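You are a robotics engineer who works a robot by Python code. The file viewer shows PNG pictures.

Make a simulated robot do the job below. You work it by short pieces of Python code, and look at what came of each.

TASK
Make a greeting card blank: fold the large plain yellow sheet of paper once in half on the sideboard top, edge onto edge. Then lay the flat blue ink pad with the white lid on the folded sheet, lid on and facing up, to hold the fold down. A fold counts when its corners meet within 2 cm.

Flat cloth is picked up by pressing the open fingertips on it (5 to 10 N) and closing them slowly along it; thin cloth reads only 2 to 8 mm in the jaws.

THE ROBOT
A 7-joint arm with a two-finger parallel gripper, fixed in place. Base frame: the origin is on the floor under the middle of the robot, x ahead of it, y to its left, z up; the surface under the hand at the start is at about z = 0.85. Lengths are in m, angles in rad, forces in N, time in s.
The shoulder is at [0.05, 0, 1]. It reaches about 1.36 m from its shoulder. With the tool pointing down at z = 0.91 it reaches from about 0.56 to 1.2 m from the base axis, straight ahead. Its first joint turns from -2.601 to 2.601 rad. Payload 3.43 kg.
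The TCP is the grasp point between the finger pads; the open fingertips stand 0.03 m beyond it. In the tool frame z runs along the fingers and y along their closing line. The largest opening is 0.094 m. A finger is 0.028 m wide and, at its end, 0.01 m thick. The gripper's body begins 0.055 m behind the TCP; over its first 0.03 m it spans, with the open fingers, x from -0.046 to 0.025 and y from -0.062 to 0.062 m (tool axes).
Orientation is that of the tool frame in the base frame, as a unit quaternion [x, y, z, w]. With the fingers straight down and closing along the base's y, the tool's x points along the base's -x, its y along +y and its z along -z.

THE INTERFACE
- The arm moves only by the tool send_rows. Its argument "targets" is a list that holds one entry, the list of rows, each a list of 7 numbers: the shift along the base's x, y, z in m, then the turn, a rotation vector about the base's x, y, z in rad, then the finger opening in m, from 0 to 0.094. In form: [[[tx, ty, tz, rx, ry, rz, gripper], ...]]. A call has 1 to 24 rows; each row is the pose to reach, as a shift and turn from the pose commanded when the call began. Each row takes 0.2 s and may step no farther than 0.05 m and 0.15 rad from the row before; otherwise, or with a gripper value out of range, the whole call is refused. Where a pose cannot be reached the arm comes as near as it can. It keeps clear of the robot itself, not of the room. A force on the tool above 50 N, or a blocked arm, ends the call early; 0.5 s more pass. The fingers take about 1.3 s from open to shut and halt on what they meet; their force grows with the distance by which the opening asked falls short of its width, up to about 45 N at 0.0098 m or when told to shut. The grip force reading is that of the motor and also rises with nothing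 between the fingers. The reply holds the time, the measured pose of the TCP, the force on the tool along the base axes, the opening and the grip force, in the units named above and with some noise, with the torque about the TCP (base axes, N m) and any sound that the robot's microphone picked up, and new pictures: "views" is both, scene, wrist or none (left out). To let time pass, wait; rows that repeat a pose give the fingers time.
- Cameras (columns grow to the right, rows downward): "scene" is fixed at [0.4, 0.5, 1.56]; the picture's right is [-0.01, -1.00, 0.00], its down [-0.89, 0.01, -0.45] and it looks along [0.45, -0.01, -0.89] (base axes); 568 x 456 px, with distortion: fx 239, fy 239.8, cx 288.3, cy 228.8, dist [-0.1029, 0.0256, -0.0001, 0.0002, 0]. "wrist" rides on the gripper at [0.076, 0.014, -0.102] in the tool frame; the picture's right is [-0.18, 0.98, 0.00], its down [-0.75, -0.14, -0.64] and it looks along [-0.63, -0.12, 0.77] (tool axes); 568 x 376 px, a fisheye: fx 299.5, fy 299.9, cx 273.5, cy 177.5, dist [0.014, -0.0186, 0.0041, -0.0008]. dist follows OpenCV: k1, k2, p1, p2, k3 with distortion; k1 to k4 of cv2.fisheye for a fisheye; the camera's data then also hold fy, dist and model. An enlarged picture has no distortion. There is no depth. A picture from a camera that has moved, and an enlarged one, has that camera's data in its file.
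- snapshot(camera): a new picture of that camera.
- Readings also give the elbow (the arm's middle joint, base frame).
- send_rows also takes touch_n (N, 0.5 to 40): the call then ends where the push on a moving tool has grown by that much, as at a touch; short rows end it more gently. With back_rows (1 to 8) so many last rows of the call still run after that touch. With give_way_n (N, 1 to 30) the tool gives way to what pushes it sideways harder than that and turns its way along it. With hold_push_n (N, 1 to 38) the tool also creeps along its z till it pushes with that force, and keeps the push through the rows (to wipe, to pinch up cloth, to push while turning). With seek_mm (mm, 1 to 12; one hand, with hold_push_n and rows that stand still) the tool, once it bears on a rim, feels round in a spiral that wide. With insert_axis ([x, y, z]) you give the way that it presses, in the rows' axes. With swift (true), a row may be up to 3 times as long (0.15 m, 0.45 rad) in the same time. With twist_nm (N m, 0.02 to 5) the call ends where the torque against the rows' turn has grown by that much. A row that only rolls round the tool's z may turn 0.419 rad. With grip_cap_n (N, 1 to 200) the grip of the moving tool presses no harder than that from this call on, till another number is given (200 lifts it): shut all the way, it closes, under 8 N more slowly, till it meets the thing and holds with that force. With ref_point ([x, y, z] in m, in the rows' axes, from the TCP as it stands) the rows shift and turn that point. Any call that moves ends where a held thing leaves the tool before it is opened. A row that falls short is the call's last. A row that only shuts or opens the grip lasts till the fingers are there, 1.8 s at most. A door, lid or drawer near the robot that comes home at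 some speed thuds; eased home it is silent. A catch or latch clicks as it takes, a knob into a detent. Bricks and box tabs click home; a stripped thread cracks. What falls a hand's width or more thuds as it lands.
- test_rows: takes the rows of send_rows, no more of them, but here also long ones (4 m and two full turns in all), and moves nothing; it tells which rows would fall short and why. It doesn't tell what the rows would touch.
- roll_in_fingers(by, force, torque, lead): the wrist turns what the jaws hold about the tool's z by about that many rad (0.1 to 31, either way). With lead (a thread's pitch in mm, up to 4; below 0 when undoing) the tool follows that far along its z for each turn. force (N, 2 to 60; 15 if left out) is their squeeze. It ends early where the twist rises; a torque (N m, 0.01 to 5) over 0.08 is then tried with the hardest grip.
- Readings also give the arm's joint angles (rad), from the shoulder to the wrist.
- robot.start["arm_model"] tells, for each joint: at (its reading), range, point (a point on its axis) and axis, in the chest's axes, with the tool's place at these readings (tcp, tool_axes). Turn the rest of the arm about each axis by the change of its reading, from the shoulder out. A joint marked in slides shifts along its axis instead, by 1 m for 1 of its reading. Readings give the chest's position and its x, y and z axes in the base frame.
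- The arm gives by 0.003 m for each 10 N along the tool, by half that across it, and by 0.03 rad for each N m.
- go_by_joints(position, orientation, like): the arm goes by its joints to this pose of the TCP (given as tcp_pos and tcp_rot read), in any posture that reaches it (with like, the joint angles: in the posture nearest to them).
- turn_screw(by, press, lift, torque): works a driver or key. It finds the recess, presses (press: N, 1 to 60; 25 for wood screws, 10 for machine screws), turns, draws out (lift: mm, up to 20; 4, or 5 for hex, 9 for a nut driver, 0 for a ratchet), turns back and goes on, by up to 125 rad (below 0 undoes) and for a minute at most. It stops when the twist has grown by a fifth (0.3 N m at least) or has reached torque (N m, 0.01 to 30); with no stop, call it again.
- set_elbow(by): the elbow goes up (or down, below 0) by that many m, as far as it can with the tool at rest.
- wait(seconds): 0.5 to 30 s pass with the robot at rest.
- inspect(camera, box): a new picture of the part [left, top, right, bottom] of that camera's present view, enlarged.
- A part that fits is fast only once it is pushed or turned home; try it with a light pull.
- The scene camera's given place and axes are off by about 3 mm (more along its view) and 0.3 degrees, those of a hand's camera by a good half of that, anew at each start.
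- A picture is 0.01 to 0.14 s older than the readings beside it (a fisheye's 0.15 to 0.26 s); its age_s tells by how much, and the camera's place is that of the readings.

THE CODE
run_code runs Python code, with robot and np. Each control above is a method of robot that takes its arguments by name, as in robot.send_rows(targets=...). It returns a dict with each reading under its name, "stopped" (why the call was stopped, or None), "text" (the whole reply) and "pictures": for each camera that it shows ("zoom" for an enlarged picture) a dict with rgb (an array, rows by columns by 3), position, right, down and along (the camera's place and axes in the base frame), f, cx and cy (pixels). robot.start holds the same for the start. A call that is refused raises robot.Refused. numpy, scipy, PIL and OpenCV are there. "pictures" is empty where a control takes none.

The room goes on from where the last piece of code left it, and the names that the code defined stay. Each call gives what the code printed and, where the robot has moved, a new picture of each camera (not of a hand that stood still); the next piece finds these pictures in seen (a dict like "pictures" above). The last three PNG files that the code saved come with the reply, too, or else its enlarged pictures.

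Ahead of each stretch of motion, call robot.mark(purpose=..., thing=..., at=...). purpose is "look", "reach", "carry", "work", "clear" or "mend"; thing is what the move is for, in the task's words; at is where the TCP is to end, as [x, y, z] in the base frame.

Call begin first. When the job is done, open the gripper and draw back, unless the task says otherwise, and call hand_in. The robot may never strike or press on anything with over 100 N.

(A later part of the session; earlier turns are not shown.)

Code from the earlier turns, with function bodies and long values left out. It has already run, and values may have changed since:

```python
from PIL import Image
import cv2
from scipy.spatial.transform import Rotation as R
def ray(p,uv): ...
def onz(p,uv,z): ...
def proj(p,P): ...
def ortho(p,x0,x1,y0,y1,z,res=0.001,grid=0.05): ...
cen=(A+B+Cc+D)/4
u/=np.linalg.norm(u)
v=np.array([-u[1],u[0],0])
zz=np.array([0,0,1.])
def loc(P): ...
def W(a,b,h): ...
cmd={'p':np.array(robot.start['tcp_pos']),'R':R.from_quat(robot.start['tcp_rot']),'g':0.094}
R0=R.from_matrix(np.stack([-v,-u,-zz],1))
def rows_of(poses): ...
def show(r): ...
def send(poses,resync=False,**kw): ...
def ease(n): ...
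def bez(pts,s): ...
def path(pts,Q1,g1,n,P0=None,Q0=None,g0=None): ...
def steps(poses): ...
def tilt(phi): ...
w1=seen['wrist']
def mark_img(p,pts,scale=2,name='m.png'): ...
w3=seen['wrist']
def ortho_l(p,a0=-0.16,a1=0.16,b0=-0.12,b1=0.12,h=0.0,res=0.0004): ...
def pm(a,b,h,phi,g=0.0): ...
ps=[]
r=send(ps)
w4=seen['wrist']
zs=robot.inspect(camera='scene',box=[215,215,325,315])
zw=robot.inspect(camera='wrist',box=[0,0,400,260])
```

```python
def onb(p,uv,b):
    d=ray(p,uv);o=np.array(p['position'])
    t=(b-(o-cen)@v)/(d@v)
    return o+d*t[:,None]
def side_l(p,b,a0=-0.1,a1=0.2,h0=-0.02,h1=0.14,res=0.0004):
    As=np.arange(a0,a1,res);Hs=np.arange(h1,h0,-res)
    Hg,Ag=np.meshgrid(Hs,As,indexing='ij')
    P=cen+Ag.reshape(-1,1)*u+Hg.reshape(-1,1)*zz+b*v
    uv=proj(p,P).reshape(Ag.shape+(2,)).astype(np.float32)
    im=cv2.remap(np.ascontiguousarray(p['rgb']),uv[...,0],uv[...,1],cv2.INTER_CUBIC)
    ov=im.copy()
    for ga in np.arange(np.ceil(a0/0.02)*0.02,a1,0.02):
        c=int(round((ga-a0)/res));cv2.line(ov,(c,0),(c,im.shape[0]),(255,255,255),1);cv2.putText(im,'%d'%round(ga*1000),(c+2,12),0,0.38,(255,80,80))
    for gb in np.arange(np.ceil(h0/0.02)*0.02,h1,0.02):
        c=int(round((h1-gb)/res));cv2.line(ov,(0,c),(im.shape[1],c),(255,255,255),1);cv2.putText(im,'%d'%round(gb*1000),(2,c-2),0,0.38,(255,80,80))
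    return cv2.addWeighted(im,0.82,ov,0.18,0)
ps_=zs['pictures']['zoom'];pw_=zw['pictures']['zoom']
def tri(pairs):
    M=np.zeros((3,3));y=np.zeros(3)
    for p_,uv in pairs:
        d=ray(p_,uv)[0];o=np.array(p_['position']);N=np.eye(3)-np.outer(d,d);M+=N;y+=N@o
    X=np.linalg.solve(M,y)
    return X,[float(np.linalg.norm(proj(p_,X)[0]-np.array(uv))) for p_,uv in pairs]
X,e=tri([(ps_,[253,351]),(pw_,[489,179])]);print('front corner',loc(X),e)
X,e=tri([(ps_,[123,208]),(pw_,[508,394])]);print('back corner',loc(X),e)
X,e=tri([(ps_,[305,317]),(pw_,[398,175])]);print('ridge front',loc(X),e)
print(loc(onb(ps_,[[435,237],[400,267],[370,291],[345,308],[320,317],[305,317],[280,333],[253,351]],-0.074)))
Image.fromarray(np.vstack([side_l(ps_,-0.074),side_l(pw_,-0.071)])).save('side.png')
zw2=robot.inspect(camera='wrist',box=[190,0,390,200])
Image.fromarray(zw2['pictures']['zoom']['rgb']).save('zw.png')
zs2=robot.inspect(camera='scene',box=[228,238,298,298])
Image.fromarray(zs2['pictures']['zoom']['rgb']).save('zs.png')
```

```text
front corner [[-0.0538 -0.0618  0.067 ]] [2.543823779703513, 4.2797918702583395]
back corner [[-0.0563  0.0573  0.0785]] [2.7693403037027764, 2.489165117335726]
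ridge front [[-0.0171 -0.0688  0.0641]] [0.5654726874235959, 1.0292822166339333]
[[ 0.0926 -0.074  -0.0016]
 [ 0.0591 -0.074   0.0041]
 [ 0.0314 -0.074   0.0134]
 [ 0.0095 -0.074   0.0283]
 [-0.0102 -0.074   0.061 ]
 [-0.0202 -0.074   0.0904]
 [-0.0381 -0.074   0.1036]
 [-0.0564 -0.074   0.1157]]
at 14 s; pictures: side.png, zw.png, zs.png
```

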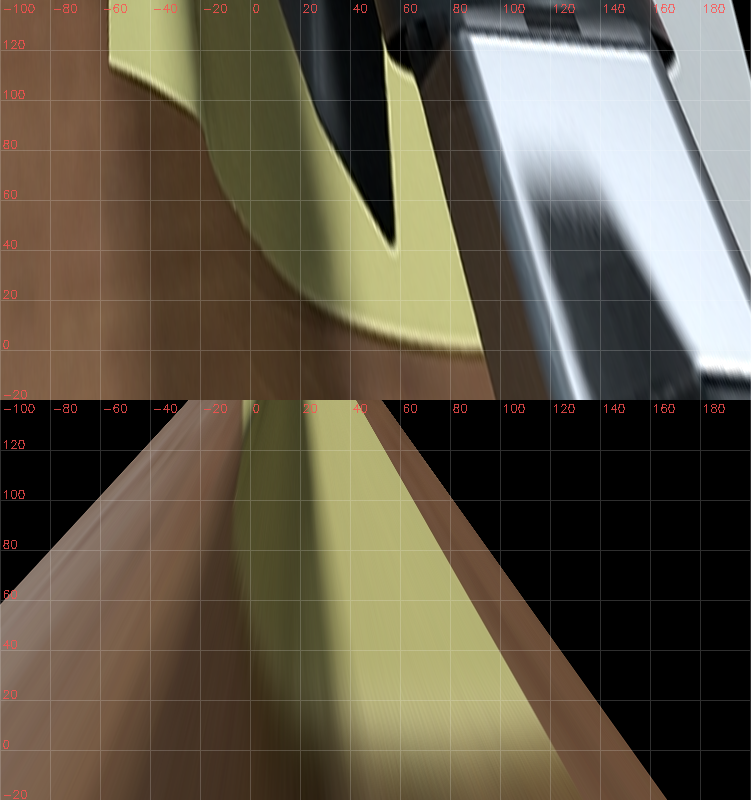

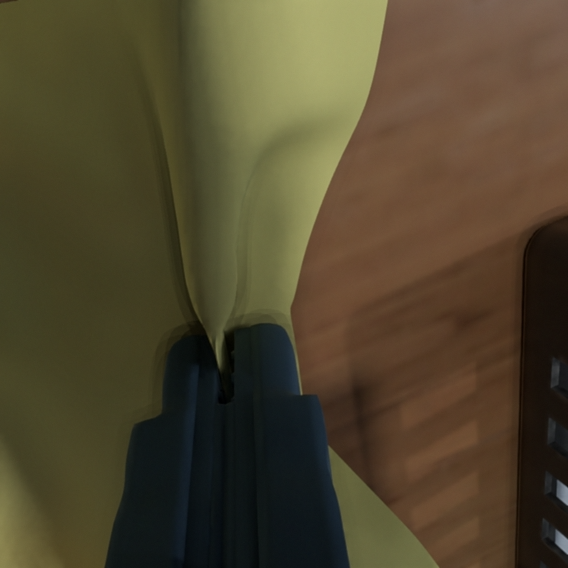

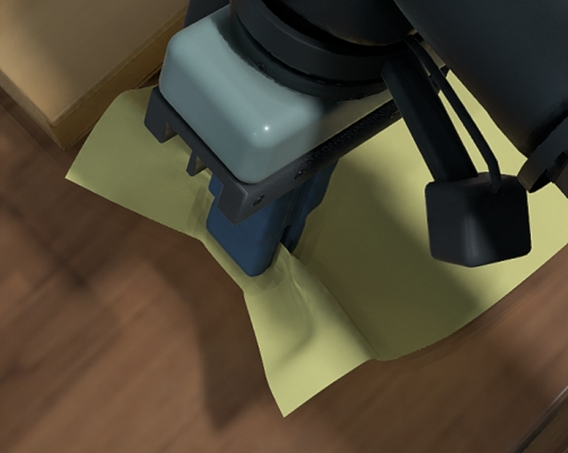

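```python
cmd['p']=np.array(r['tcp_pos'])
robot.mark(purpose='mend',thing='large plain yellow sheet of paper',at=W(-0.070,0.0023,0.032).tolist())
ps=[]
for s in ease(9):
    a,h=bez([(-0.0212,0.0562),(-0.050,0.045),(-0.068,0.025),(-0.070,0.0035)],s)
    ps.append(pm(a,0.0023,h,np.radians(22)*(1-s)**1.5))
print(steps(ps))
r=send(ps)
P=cmd['p'].copy()
ps=[(P,R0,0.0)]*3+[(P,R0,g) for g in (0.006,0.012,0.018,0.024,0.030,0.036,0.041,0.046)]
r=send(ps,hold_push_n=5,resync=True)
print(r['text'])
```

```text
(np.float64(0.014605459513478676), 0.07678900415301129)
t 16.5 stopped None tcp [-0.0714  0.0022  0.0363] tip [-0.0714  0.0021  0.0063] F(u,v,z) [ 0.7136 -0.1038 -0.2   ] w 0.0018 gf 18.5 joints [-0.88, 1.676, 0.134, 0.182, -0.002, -1.679, 0.147]
t 19.2 stopped None tcp [-0.0716  0.0011  0.0311] tip [-0.0716  0.0011  0.0011] F(u,v,z) [-1.6797 -0.3722  4.6   ] w 0.0461 gf 0.0 joints [-0.88, 1.67, 0.133, 0.18, 0.0, -1.67, 0.147]
time_s: 19.2
tcp_pos: [0.5657, 0.6231, 0.8811]
tcp_rot: [-0.358, 0.934, 0.0, 0.0]
contact_force: [-1.4, 1.0, 4.6]
mean force: [-0.03, -0.1, 2.78]
torque: [-0.03, -0.01, -0.03]
width: 0.0461
grip_force: 0.0
joint angles: [-0.88, 1.67, 0.133, 0.18, 0.0, -1.67, 0.147]
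elbow: [0.5048, 0.5462, 1.0708]
joints allow a turn about the tool's z of: [2.793, -3.142]
chest position: [0.0004, 0.0004, 1.0003]
chest axes: [[1.0, 0.0, 0.0001], [0.0, 1.0, 0.0001], [-0.0001, -0.0001, 1.0]]
at 19 s; pictures: scene, wrist
```

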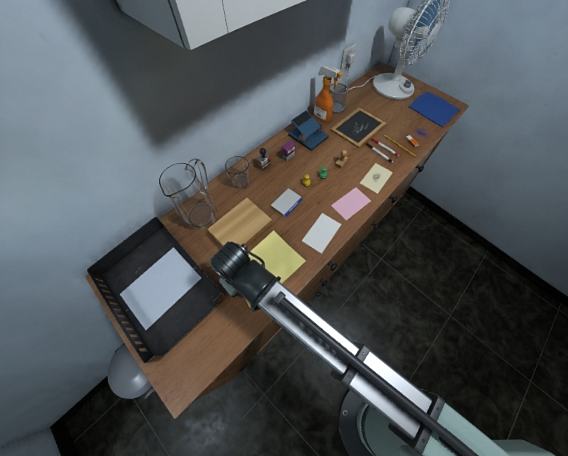

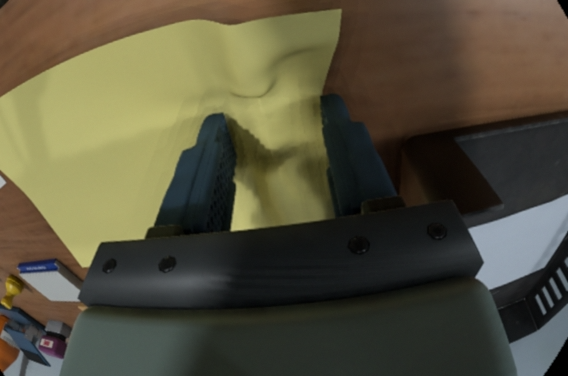

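```python
w5=seen['wrist']
zw=robot.inspect(camera='wrist',box=[130,0,400,240])
zs=robot.inspect(camera='scene',box=[205,220,325,325])
```

```text
at 19 s; pictures: 034_zoom.png, 035_zoom.png
```

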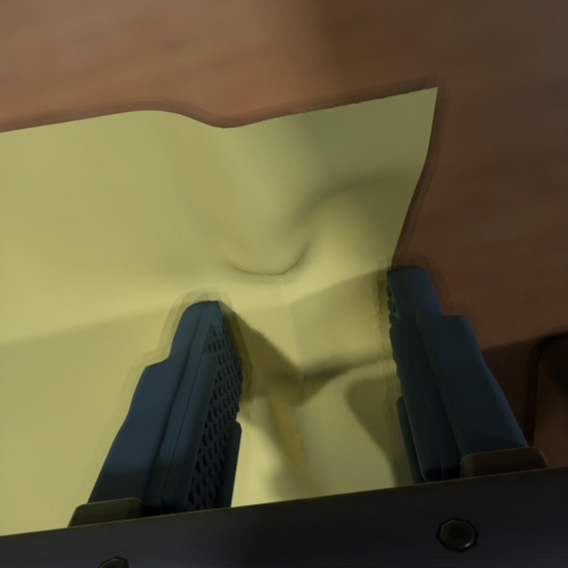

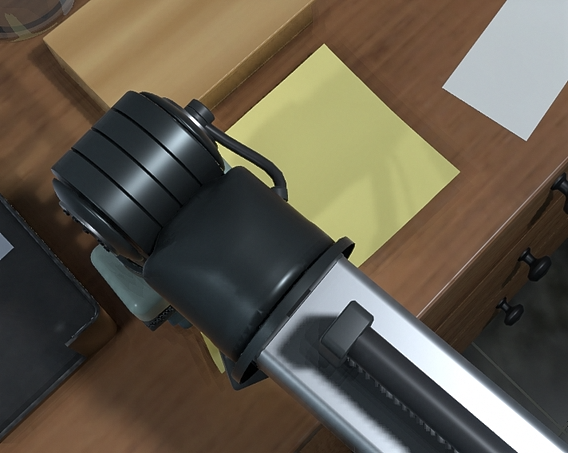

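```python
robot.mark(purpose='reach',thing='large plain yellow sheet of paper',at=W(0.0,0.005,0.032).tolist())
P0=cmd['p'].copy()
ps=[]
for s in ease(9):
    P=bez([P0,P0+0.05*zz,W(-0.04,0.003,0.095),W(0.0,0.003,0.09)],s)
    ps.append((P,R0,0.046+(0.094-0.046)*np.clip((s-0.3)/0.7,0,1)))
print(steps(ps))
r=send(ps)
```

```text
(np.float64(0.016433934123001908), 0.0)
t 21.4 stopped None tcp [0.0003 0.0035 0.0875] tip [0.0002 0.0036 0.0575] F(u,v,z) [ 0.0523 -0.9886  0.1   ] w 0.0918 gf 0.1 joints [-0.789, 1.74, 0.134, 0.18, 0.003, -1.738, 0.056]
at 21 s; pictures: scene, wrist
```

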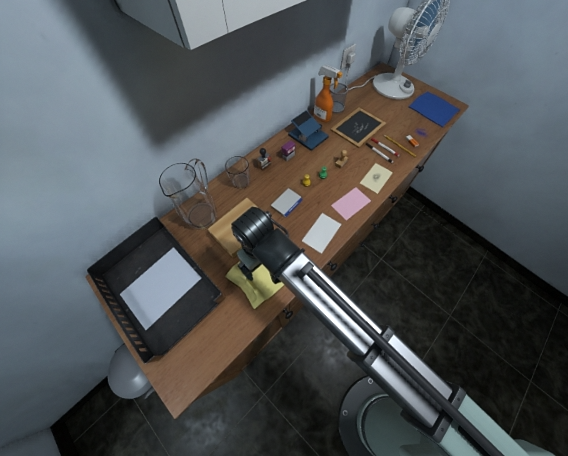

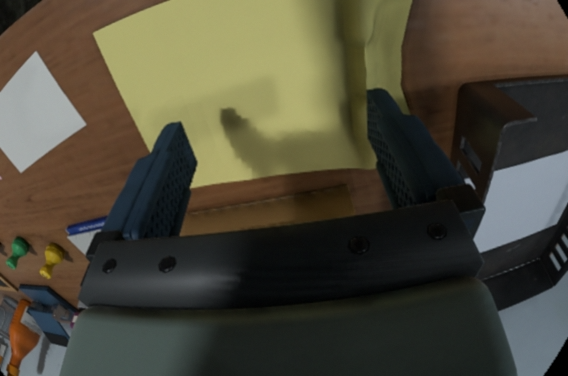

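```python
w6=seen['wrist']
zw=robot.inspect(camera='wrist',box=[70,0,450,220]);pw_=zw['pictures']['zoom']
zs=robot.inspect(camera='scene',box=[215,245,295,315]);ps_=zs['pictures']['zoom']
Image.fromarray(ortho_l(pw_)).save('ow.png');Image.fromarray(ps_['rgb']).save('zs.png');Image.fromarray(pw_['rgb']).save('zw.png')
```

```text
at 21 s; pictures: ow.png, zs.png, zw.png
```

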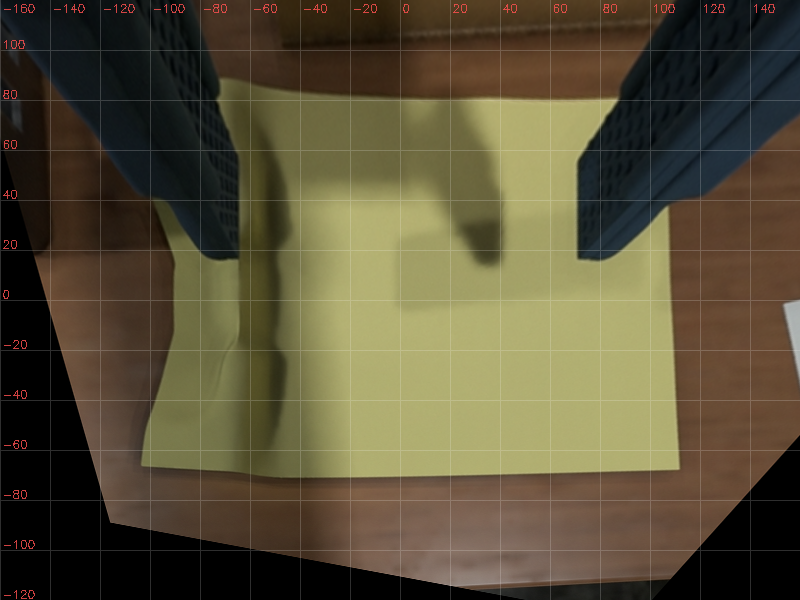

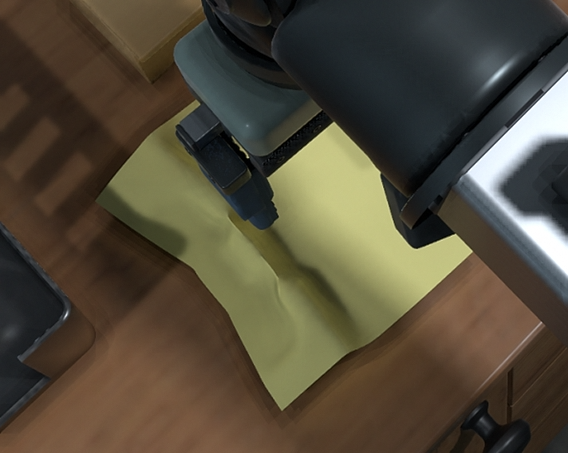

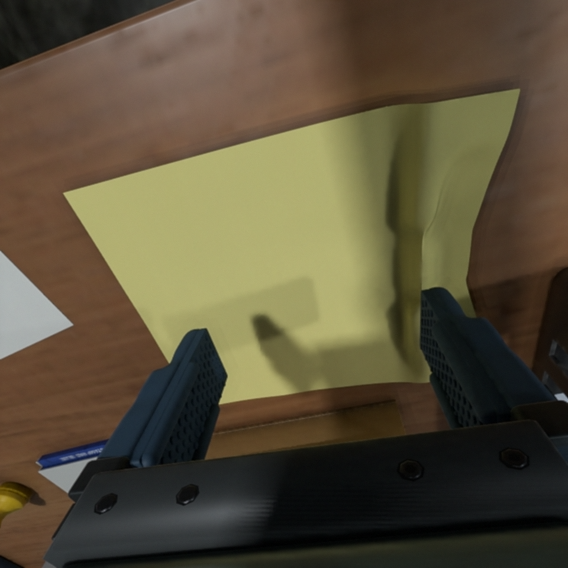

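```python
X,e=tri([(ps_,[282,411]),(pw_,[520,89])]);print('front-left corner',loc(X),e)
X,e=tri([(ps_,[347,353]),(pw_,[420,103])]);print('ridge front',loc(X),e)
X,e=tri([(ps_,[277,279]),(pw_,[423,235])]);print('ridge mid',loc(X),e)
X,e=tri([(ps_,[226,312]),(pw_,[473,228])]);print('edge mid',loc(X),e)
for h in (0,0.005,0.01,0.015): print(h,loc(onz(ps_,[[96,202],[282,411]],0.85+h)))
def edge_pts(p,P0,P1,n=25,rng=0.006,h=0.0):
    # sub-pixel yellow/non-yellow edge along normals, on plane h
    im=p['rgb'].astype(np.float32);f=im[...,1]
    P0=np.array(P0);P1=np.array(P1);d=(P1-P0)/np.linalg.norm(P1-P0);nn=np.array([-d[1],d[0]]);out=[]
    for t in np.linspace(0,1,n):
        c=P0+(P1-P0)*t;ss=np.linspace(-rng,rng,121)
        Q=np.array([W(*(c+s*nn),h) for s in ss]);uv=proj(p,Q).astype(np.float32)
        val=cv2.remap(f,uv[:,0].reshape(1,-1),uv[:,1].reshape(1,-1),cv2.INTER_LINEAR)[0]
        g=np.abs(np.gradient(np.convolve(val,np.ones(5)/5,'same')));g[:5]=0;g[-5:]=0
        k=np.argmax(g);wv=g[max(k-4,0):k+5];out.append(c+nn*(ss[max(k-4,0):k+5]@wv/wv.sum()))
    return np.array(out)
E=edge_pts(pw_,[0.111,-0.062],[0.107,0.03]);k=np.polyfit(E[:,1],E[:,0],1);print('right edge a(b)',k,np.degrees(np.arctan(-k[0])))
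E=edge_pts(pw_,[0.0,-0.070],[0.105,-0.068]);k=np.polyfit(E[:,0],E[:,1],1);print('front edge b(a)',k,np.degrees(np.arctan(k[0])))
E=edge_pts(pw_,[0.04,0.081],[0.082,0.081]);k=np.polyfit(E[:,0],E[:,1],1);print('back edge b(a)',k,np.degrees(np.arctan(k[0])))
# reference: same edge in the first wrist picture, where the sheet lay at a=0.105, 0 deg by the scene camera
E=edge_pts(w1,[0.102,-0.062],[0.101,0.07]);k=np.polyfit(E[:,1],E[:,0],1);print('ref right edge',k,np.degrees(np.arctan(-k[0])))
# fingertips in the present picture, on the plane of the tips
print('tips',loc(onz(pw_,[[208,329],[421,291]],r['tcp_pos'][2]-0.03)), loc(np.array(r['tcp_pos'])))
print('white',loc(onz(pw_,[[73,325]],0.85)))
```

```text
front-left corner [[-0.0973 -0.0679  0.0127]] [3.553049265791925, 4.67287051570634]
ridge front [[-0.0596 -0.0694  0.0105]] [0.07035272920848601, 0.009771167667004513]
ridge mid [[-0.0617 -0.0208  0.0134]] [4.710701857685543, 4.773604024681869]
edge mid [[-0.0883 -0.0163  0.0069]] [2.026705008382736, 1.9886099571820692]
0 [[-0.1021  0.0676  0.    ]
 [-0.0969 -0.067   0.    ]]
0.005 [[-0.102   0.0657  0.005 ]
 [-0.0969 -0.0679  0.005 ]]
0.01 [[-0.1019  0.0637  0.01  ]
 [-0.0968 -0.0689  0.01  ]]
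0.015 [[-0.1018  0.0618  0.015 ]
 [-0.0968 -0.0699  0.015 ]]
right edge a(b) [-0.0448  0.1084] 2.5630938123569926
front edge b(a) [ 0.0252 -0.0706] 1.4424741058094044
back edge b(a) [-0.0049  0.0806] -0.28035135513793713
ref right edge [-0.0047  0.1018] 0.2670803700916137
tips [[ 0.0442 -0.01    0.0575]
 [-0.0496 -0.0103  0.0575]] [[0.0003 0.0035 0.0875]]
white [[ 0.1535 -0.001   0.    ]]
at 21 s; pictures: none, as the robot has not moved
```

```python
cmd['p']=np.array(r['tcp_pos'])
yaw=np.radians(2.0);R1=R.from_rotvec(zz*yaw)*R0
a_m,b_m=0.0064,0.003
ps=path([W(a_m,b_m,0.06),W(a_m,b_m,0.0335)],R1,0.094,7,g0=0.094)
r=send(ps)
```

```text
t 23.1 stopped None tcp [0.0058 0.0043 0.0338] tip [0.0057 0.0043 0.0038] F(u,v,z) [-0.5873  0.3938 -0.1   ] w 0.0918 gf 0.0 joints [-0.782, 1.672, 0.131, 0.176, 0.003, -1.672, 0.021]
at 23 s; pictures: scene, wrist
```

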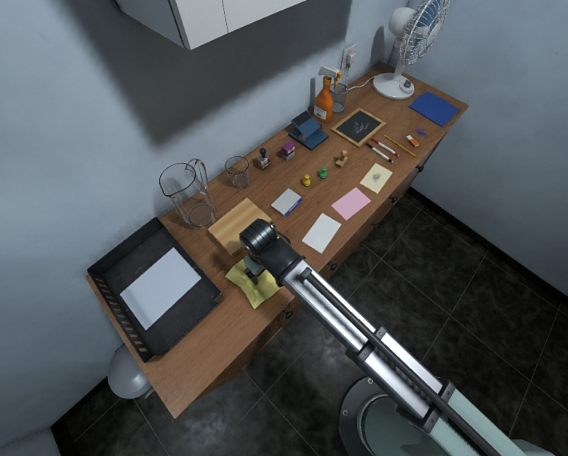

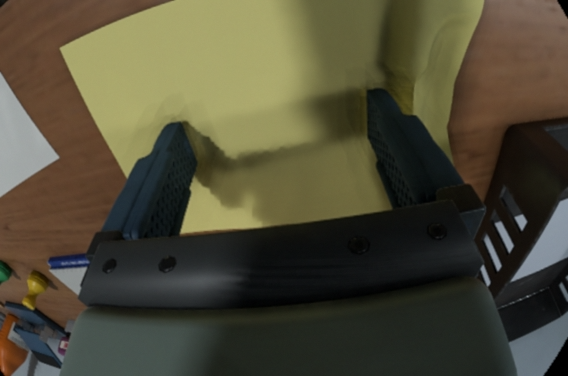

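```python
zw=robot.inspect(camera='wrist',box=[40,0,500,240]);pw_=zw['pictures']['zoom']
Image.fromarray(ortho_l(pw_,h=0.001)).save('ow.png');Image.fromarray(pw_['rgb']).save('zw.png')
E=edge_pts(pw_,[0.111,-0.062],[0.107,0.02],h=0.001);k=np.polyfit(E[:,1],E[:,0],1);print('right edge a(b)',k,np.degrees(np.arctan(-k[0])))
E=edge_pts(pw_,[0.0,-0.070],[0.105,-0.068],h=0.001);k=np.polyfit(E[:,0],E[:,1],1);print('front edge b(a)',k,np.degrees(np.arctan(k[0])))
print('tips',loc(onz(seen['wrist'],[[181,122],[368,90]],r['tcp_pos'][2]-0.03)), loc(np.array(r['tcp_pos'])))
```

```text
right edge a(b) [-0.0536  0.1041] 3.06618203409204
front edge b(a) [ 0.0253 -0.0689] 1.449477541553323
tips [[ 0.0521 -0.0082  0.0038]
 [-0.0425 -0.0114  0.0038]] [[0.0058 0.0043 0.0338]]
at 23 s; pictures: ow.png, zw.png
```

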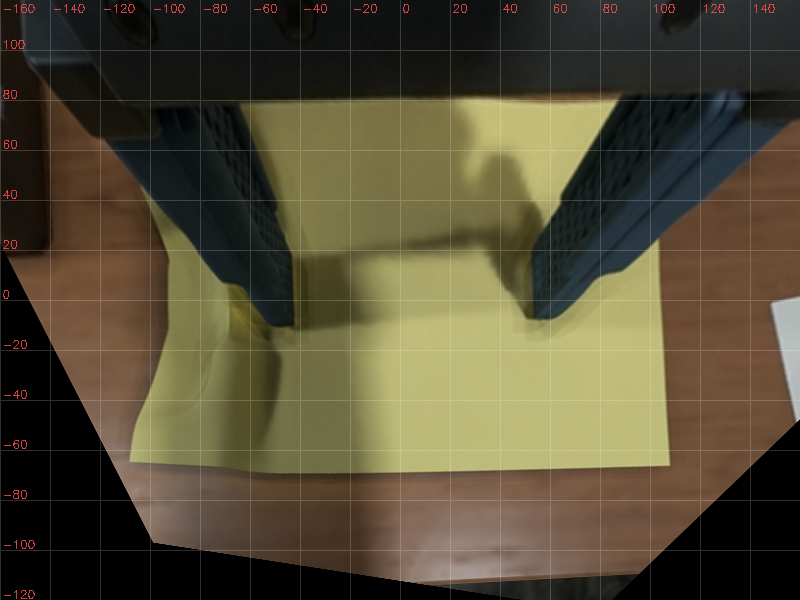

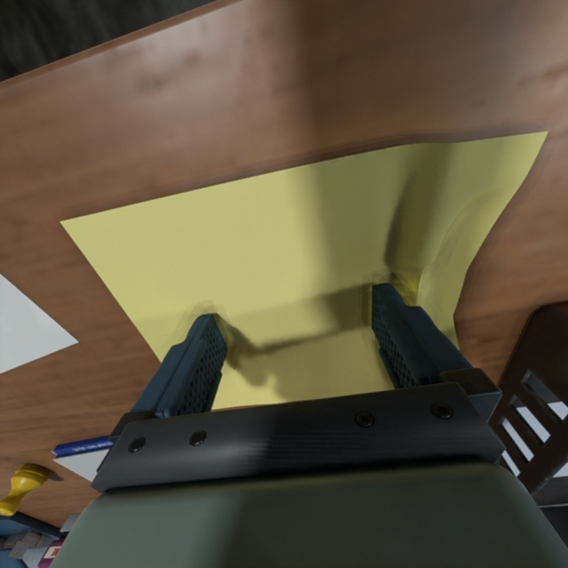

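```python
robot.mark(purpose='work',thing='large plain yellow sheet of paper',at=W(0.0045,0.003,0.09).tolist())
P=cmd['p']-0.0015*u
ps=[(P,R1,0.094)]*4+[(P,R1,g) for g in np.linspace(0.088,0.055,9)]+[(P,R1,0.055)]
r=send(ps,hold_push_n=6,resync=True)
print(r['text'])
```

```text
t 32.9 stopped None tcp [0.0035 0.003  0.0299] tip [ 0.0036  0.003  -0.0001] F(u,v,z) [ 1.3084 -0.6388  8.6   ] w 0.0555 gf 0.3 joints [-0.785, 1.67, 0.131, 0.176, 0.0, -1.669, 0.019]
time_s: 32.9
tcp_pos: [0.6173, 0.5685, 0.8799]
tcp_rot: [-0.374, 0.927, 0.0, 0.001]
contact_force: [0.4, -1.4, 8.6]
mean force: [0.09, -0.07, 5.93]
torque: [0.02, 0.05, -0.01]
width: 0.0555
grip_force: 0.3
joint angles: [-0.785, 1.67, 0.131, 0.176, 0.0, -1.669, 0.019]
elbow: [0.5437, 0.4971, 1.0712]
joints allow a turn about the tool's z of: [2.967, -2.967]
chest position: [0.0004, 0.0003, 1.0003]
chest axes: [[1.0, 0.0, 0.0002], [0.0, 1.0, 0.0002], [-0.0002, -0.0002, 1.0]]
at 33 s; pictures: scene, wrist
```

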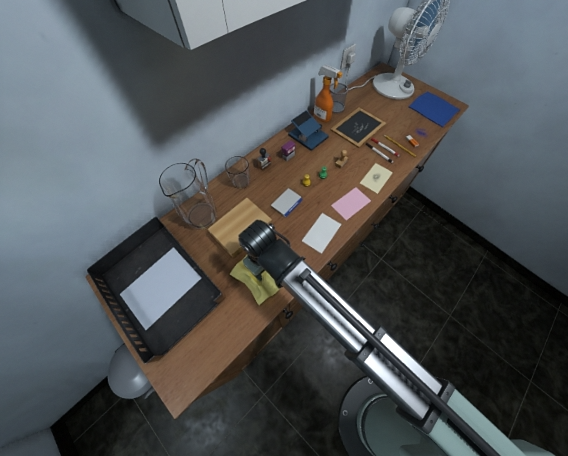

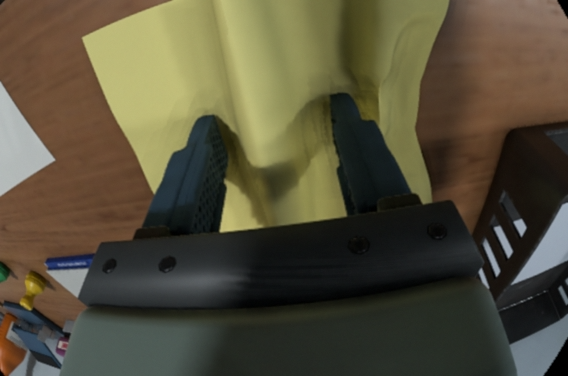

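```python
zw=robot.inspect(camera='wrist',box=[40,0,500,240]);pw_=zw['pictures']['zoom']
zs=robot.inspect(camera='scene',box=[215,245,295,315]);ps_=zs['pictures']['zoom']
Image.fromarray(ortho_l(pw_,h=0.001)).save('ow.png');Image.fromarray(pw_['rgb']).save('zw.png');Image.fromarray(ps_['rgb']).save('zs.png')
```

```text
at 33 s; pictures: ow.png, zw.png, zs.png
```

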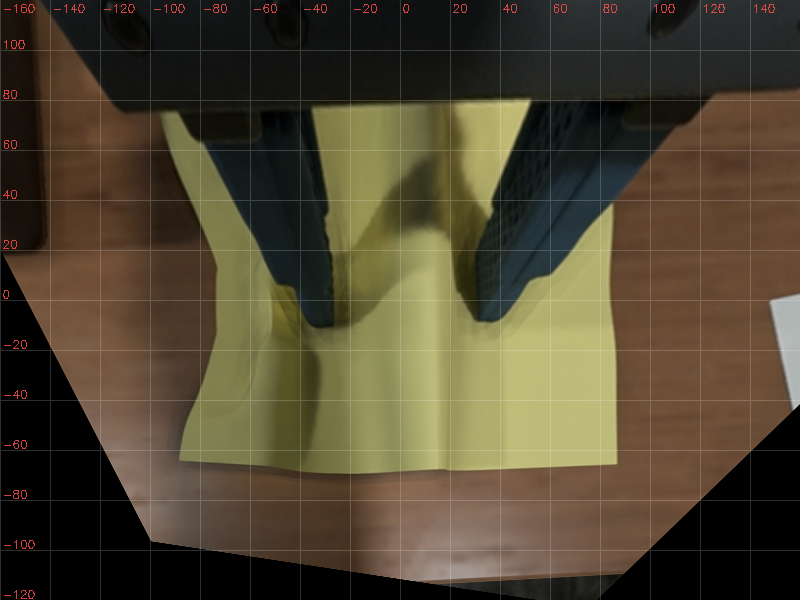

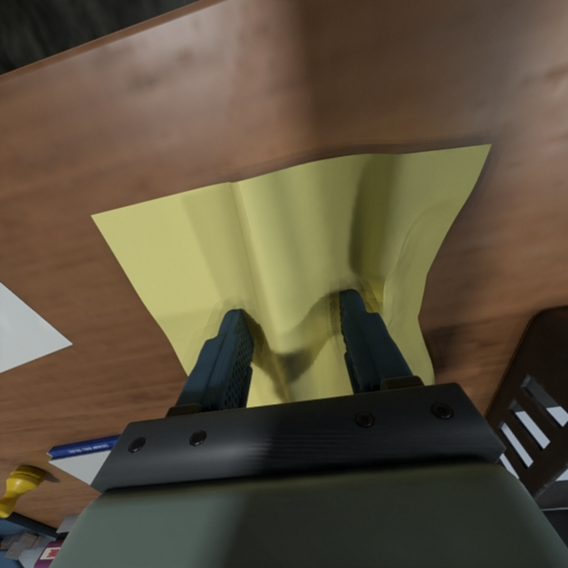

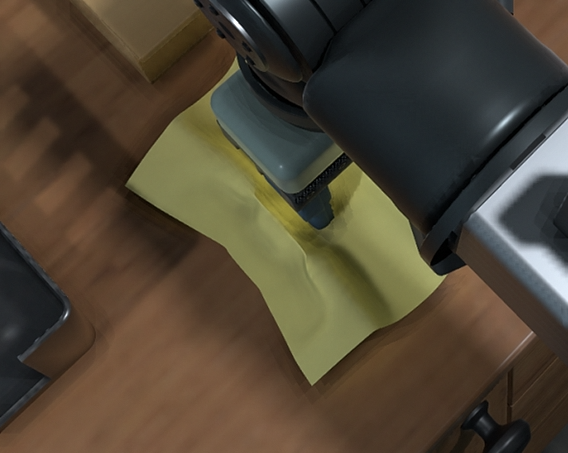

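```python
P=cmd['p'].copy()
ps=[(P+dz*zz,R1,g) for g,dz in zip((0.050,0.045,0.040,0.035,0.030,0.030),(0.0005,0.001,0.002,0.003,0.0045,0.005))]
r=send(ps)
zw=robot.inspect(camera='wrist',box=[40,0,500,240]);pw_=zw['pictures']['zoom']
zs=robot.inspect(camera='scene',box=[215,245,295,315]);ps_=zs['pictures']['zoom']
Image.fromarray(ortho_l(pw_,h=0.001)).save('ow.png');Image.fromarray(pw_['rgb']).save('zw.png');Image.fromarray(ps_['rgb']).save('zs.png')
```

```text
t 40.0 stopped None tcp [0.004  0.0032 0.0311] tip [0.004  0.0034 0.0011] F(u,v,z) [0.6243 0.2455 0.9   ] w 0.0306 gf 0.5 joints [-0.785, 1.674, 0.131, 0.175, 0.0, -1.67, 0.017]
at 40 s; pictures: scene, wrist, ow.png, zw.png, zs.png
```

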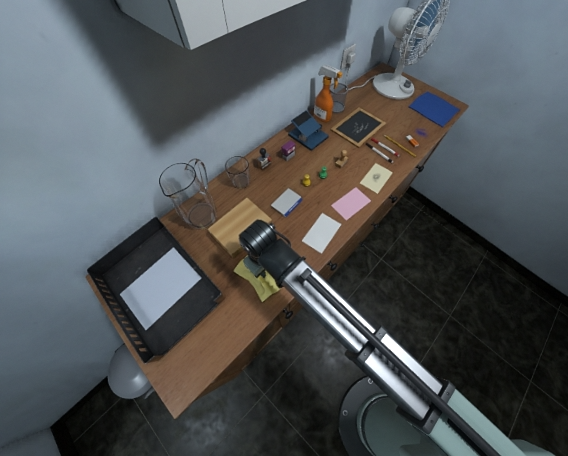

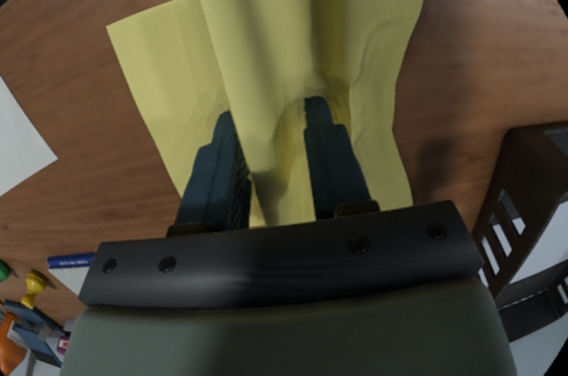

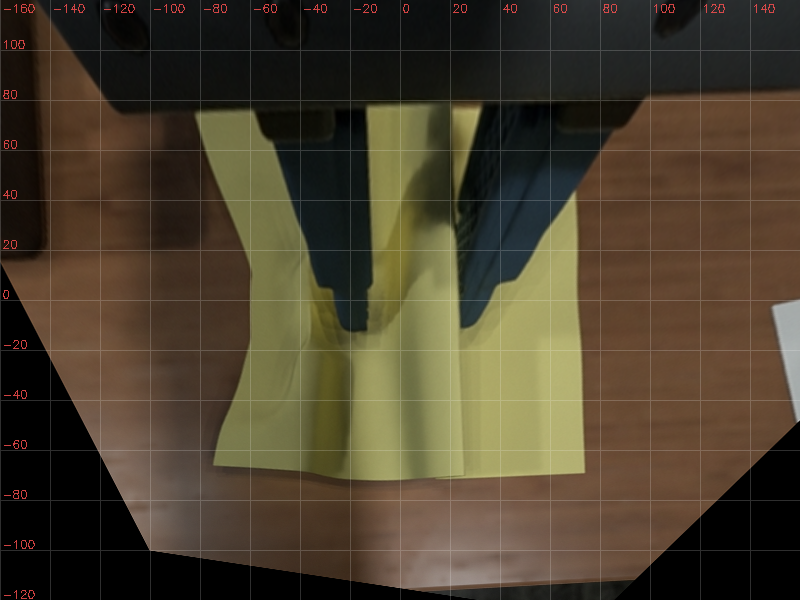

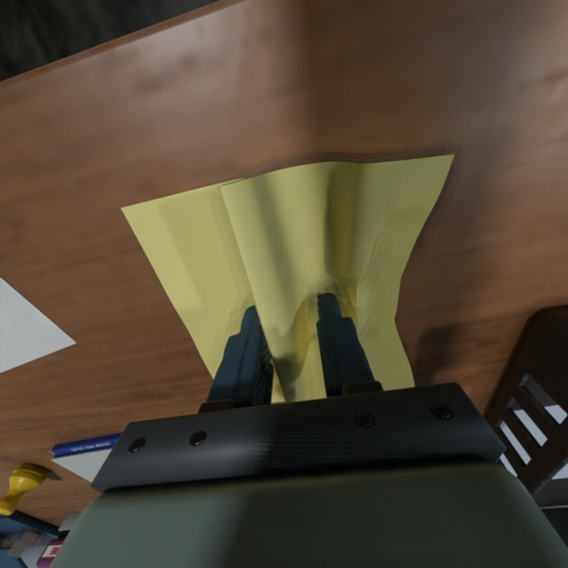

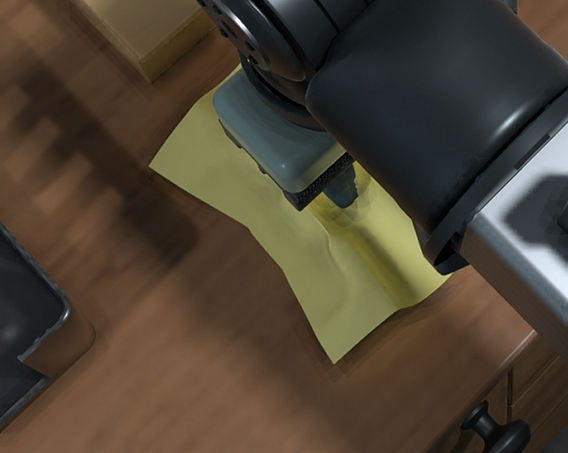

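```python
P=cmd['p'].copy()
ps=[(P+dz*zz,R1,g) for g,dz in zip((0.025,0.020,0.015,0.010,0.005,0.0,0.0,0.0),(0.001,0.0025,0.0045,0.007,0.010,0.013,0.015,0.017))]
ps+=[(P+dz*zz,R1,0.0) for dz in (0.021,0.028,0.038,0.048,0.057,0.063,0.065)]
r=send(ps,grip_cap_n=200)
zw=robot.inspect(camera='wrist',box=[120,0,420,240]);pw_=zw['pictures']['zoom']
zs=robot.inspect(camera='scene',box=[215,235,305,315]);ps_=zs['pictures']['zoom']
Image.fromarray(pw_['rgb']).save('zw.png');Image.fromarray(ps_['rgb']).save('zs.png')
```

```text
t 43.6 stopped None tcp [0.0059 0.0046 0.0982] tip [0.006  0.0048 0.0682] F(u,v,z) [ 1.5165 -0.557   0.4   ] w 0.0057 gf 45.1 joints [-0.785, 1.754, 0.136, 0.18, -0.002, -1.749, 0.017]
at 44 s; pictures: scene, wrist, zw.png, zs.png
```

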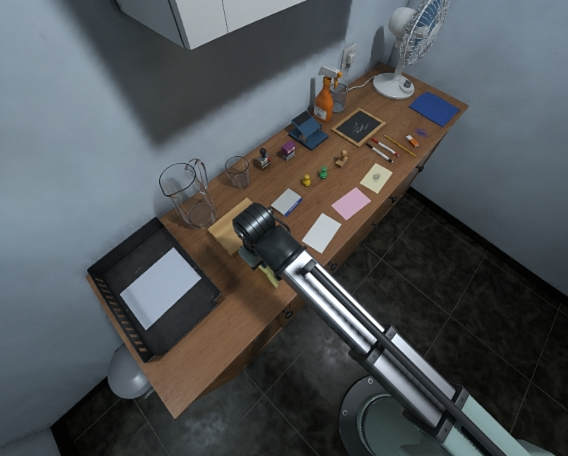

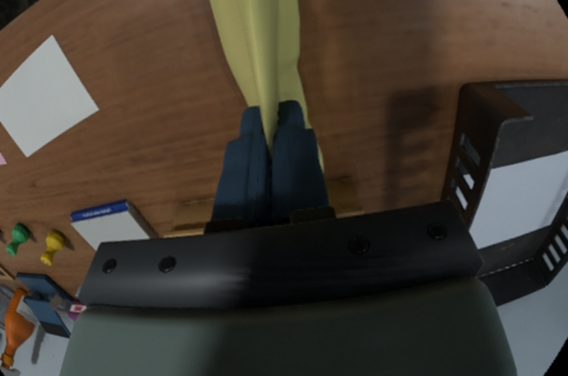

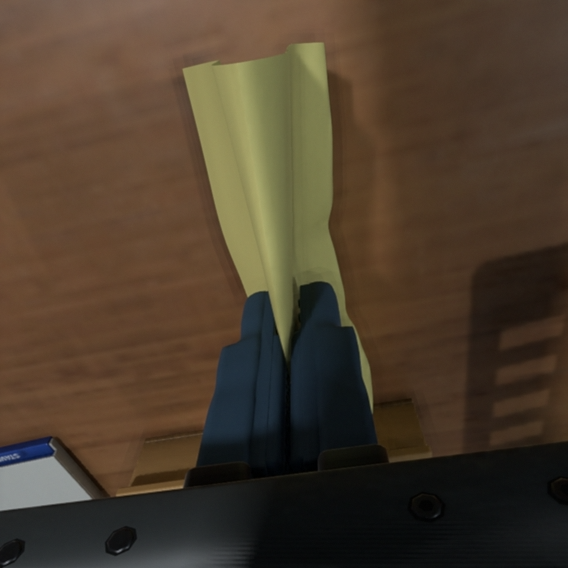

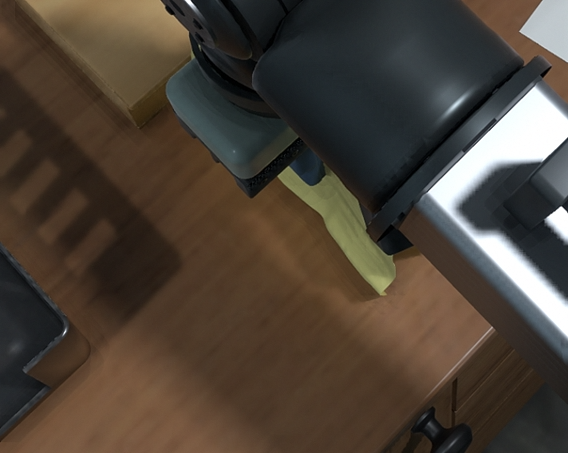

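```python
X,e=tri([(ps_,[385,296]),(pw_,[324,43])]);print('left half front corner',loc(X),e)
for h in (0.005,0.01,0.015): print(h,loc(onz(pw_,[[183,69],[324,43]],0.85+h)))
print(loc(onz(pw_,[[217,64],[288,52]],0.85+0.105)))
cmd['p']=np.array(r['tcp_pos'])
def tl(phi,Q=None): return R.from_rotvec(v*phi)*(R0 if Q is None else Q)
def pm(a,b,h,phi,g=0.0):
    Q=tl(phi);return (W(a,b,h)-Q.apply([0,0,0.03]),Q,g)
tp=[pm(0.06,0,0.06,np.radians(-45)),pm(0.06,0,0.025,np.radians(-45)),pm(0.03,0,0.05,np.radians(-45))]
print(robot.test_rows(targets=[rows_of(tp)])['text'])
zw2=robot.inspect(camera='wrist',box=[200,0,330,110])
zs2=robot.inspect(camera='scene',box=[250,250,295,292])
```

```text
left half front corner [[-0.0126 -0.0696  0.0281]] [6.214160376897764, 11.871028190401733]
0.005 [[ 0.0335 -0.0666  0.005 ]
 [-0.016  -0.0663  0.005 ]]
0.01 [[ 0.0325 -0.0668  0.01  ]
 [-0.0157 -0.0665  0.01  ]]
0.015 [[ 0.0315 -0.067   0.015 ]
 [-0.0154 -0.0667  0.015 ]]
[[ 0.0074 -0.0702  0.105 ]
 [-0.0047 -0.07    0.105 ]]
every row is in reach
at 48 s; pictures: scene, wrist, 056_zoom.png, 057_zoom.png
```

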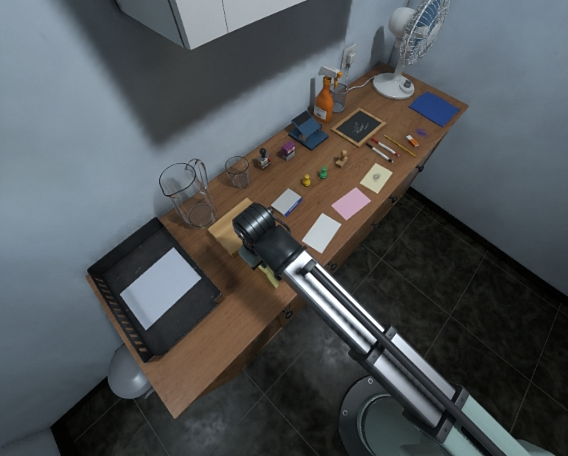

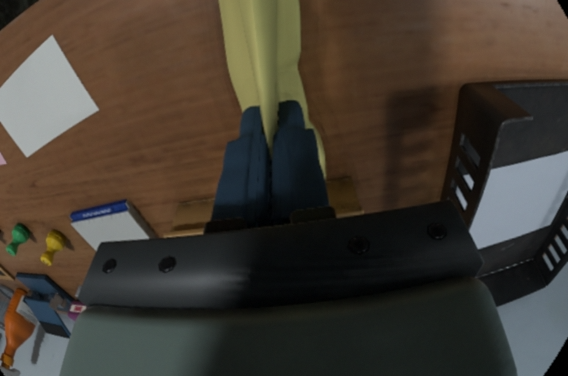

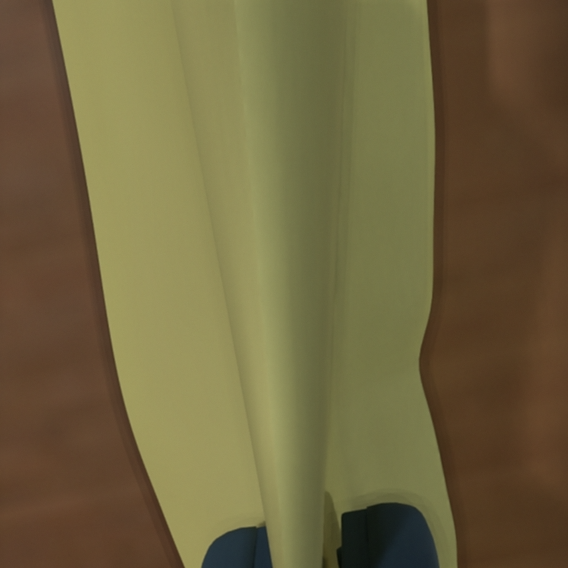

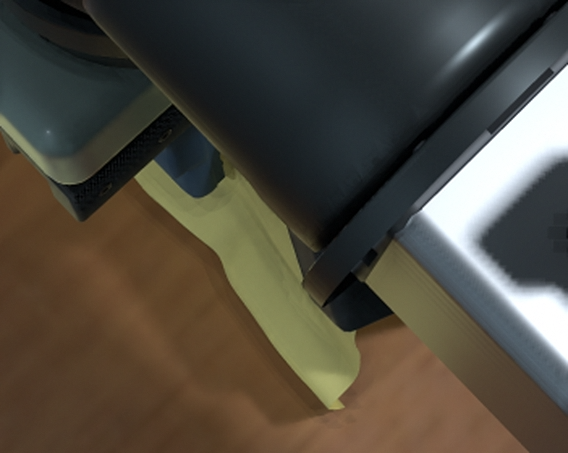

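```python
robot.mark(purpose='work',thing='large plain yellow sheet of paper',at=pm(0.055,0.002,0.027,np.radians(-48))[0].tolist())
ps=[]
for s in ease(14):
    a,h=bez([(0.006,0.0682),(0.06,0.075),(0.095,0.066),(0.055,0.027)],s)
    ph=np.radians(-48)*(1-(1-s)**2)
    Q=tl(ph,R.from_rotvec(zz*yaw*(1-s))*R0)
    ps.append((W(a,0.0046-0.003*s,h)-Q.apply([0,0,0.03]),Q,0.0))
print(steps(ps))
r=send(ps)
zw=robot.inspect(camera='wrist',box=[120,0,420,240]);pw_=zw['pictures']['zoom']
zs=robot.inspect(camera='scene',box=[235,225,325,310]);ps_=zs['pictures']['zoom']
Image.fromarray(pw_['rgb']).save('zw.png');Image.fromarray(ps_['rgb']).save('zs.png')
```

```text
(np.float64(0.009094863177104963), 0.12145639903363897)
t 51.9 stopped None tcp [0.0326 0.0007 0.0468] tip [0.0548 0.0007 0.0267] F(u,v,z) [-0.0299  0.5649  0.2   ] w 0.0057 gf 45.2 joints [-0.934, 1.609, 0.136, 0.18, -0.831, -1.744, 0.105]
at 53 s; pictures: scene, wrist, zw.png, zs.png
```

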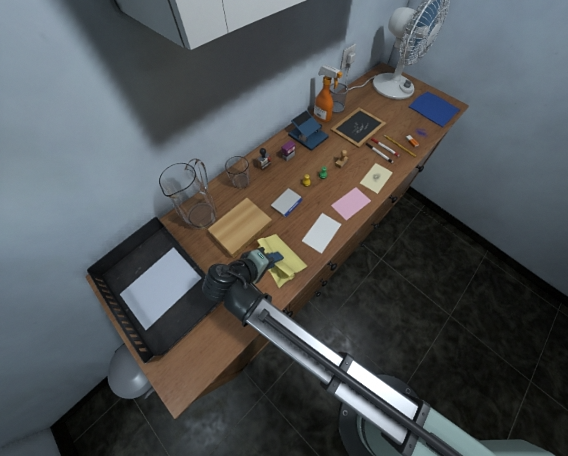

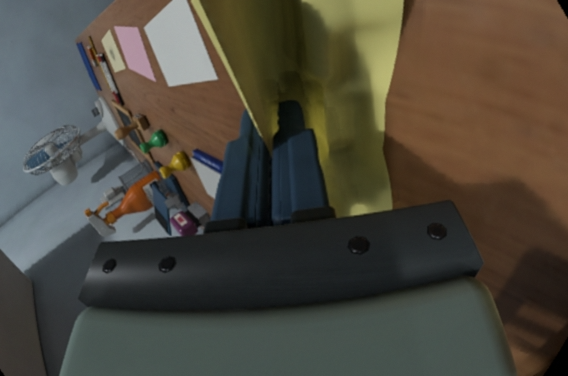

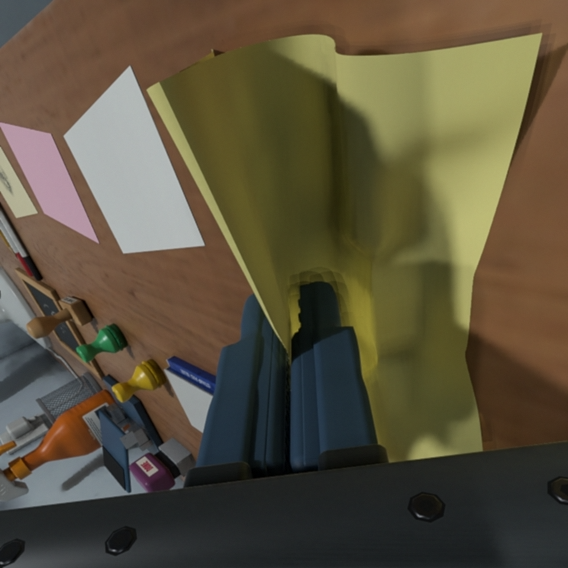

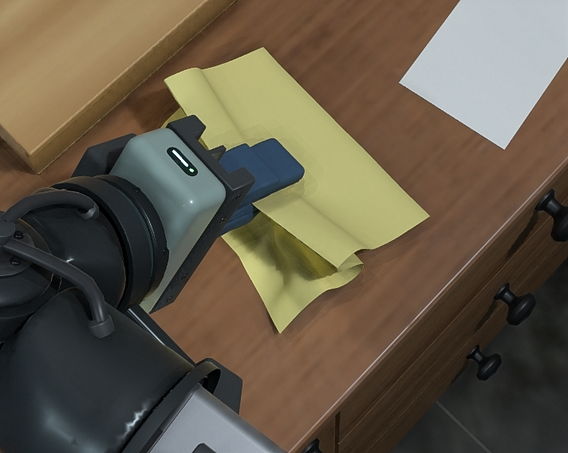

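```python
for nm,a_,b_ in (('spine front',[338,268],[148,90]),('lower corner',[279,334],[542,33]),('upper corner',[430,215],[213,51]),('lower knee',[362,264],[300,35]),('lower kink',[328,289],[338,54])):
    X,e=tri([(ps_,a_),(pw_,b_)]);print(nm,loc(X),np.round(e,1))
print('upper corners on table',loc(onz(ps_,[[430,215],[263,47]],0.851)))
print('lower corner on table',loc(onz(ps_,[[279,334]],0.851)))
zs2=robot.inspect(camera='scene',box=[262,250,312,295])
zw2=robot.inspect(camera='wrist',box=[170,0,420,120])
```

```text
spine front [[ 0.0343 -0.0739  0.0601]] [ 4.3 15.9]
lower corner [[-0.0033 -0.0671 -0.0052]] [ 2.5 10. ]
upper corner [[ 0.1085 -0.0751 -0.0051]] [2.9 6.1]
lower knee [[ 0.0568 -0.0728  0.0026]] [0.6 1.9]
lower kink [[ 0.0308 -0.0707  0.0156]] [3.  9.7]
upper corners on table [[ 0.1065 -0.0778  0.001 ]
 [ 0.1065  0.07    0.001 ]]
lower corner on table [[-0.0044 -0.0696  0.001 ]]
at 56 s; pictures: 063_zoom.png, 064_zoom.png
```

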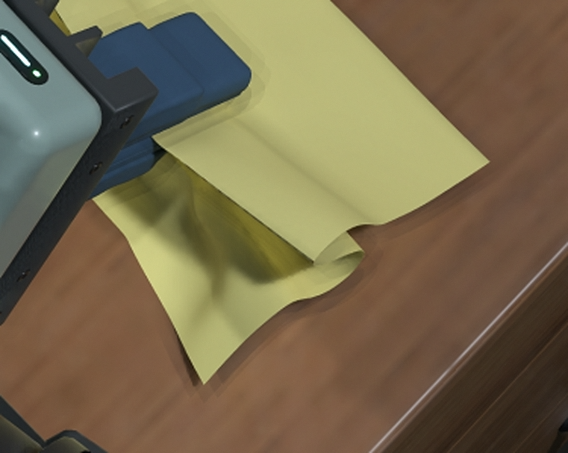

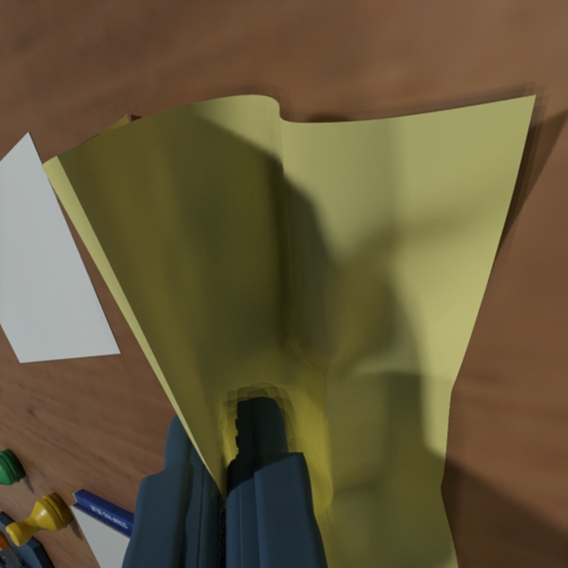

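```python
robot.mark(purpose='mend',thing='large plain yellow sheet of paper',at=pm(0.095,0.002,0.095,np.radians(-65))[0].tolist())
ps=[]
for s in ease(9):
    a,h=bez([(0.055,0.027),(0.035,0.075),(0.06,0.097),(0.095,0.095)],s)
    ps.append(pm(a,0.0016+0.002*s,h,np.radians(-48-17*s)))
print(steps(ps))
r=send(ps)
zw=robot.inspect(camera='wrist',box=[120,0,420,240]);pw_=zw['pictures']['zoom']
zs=robot.inspect(camera='scene',box=[245,215,335,300]);ps_=zs['pictures']['zoom']
Image.fromarray(pw_['rgb']).save('zw.png');Image.fromarray(ps_['rgb']).save('zs.png')
```

```text
(np.float64(0.01469278461149352), 0.05152245148639227)
t 58.6 stopped None tcp [0.0682 0.0013 0.1073] tip [0.0954 0.0013 0.0946] F(u,v,z) [ 0.5051  1.1597 -0.2   ] w 0.0057 gf 46.0 joints [-0.93, 1.621, 0.14, 0.18, -1.134, -1.772, 0.038]
at 59 s; pictures: scene, wrist, zw.png, zs.png
```

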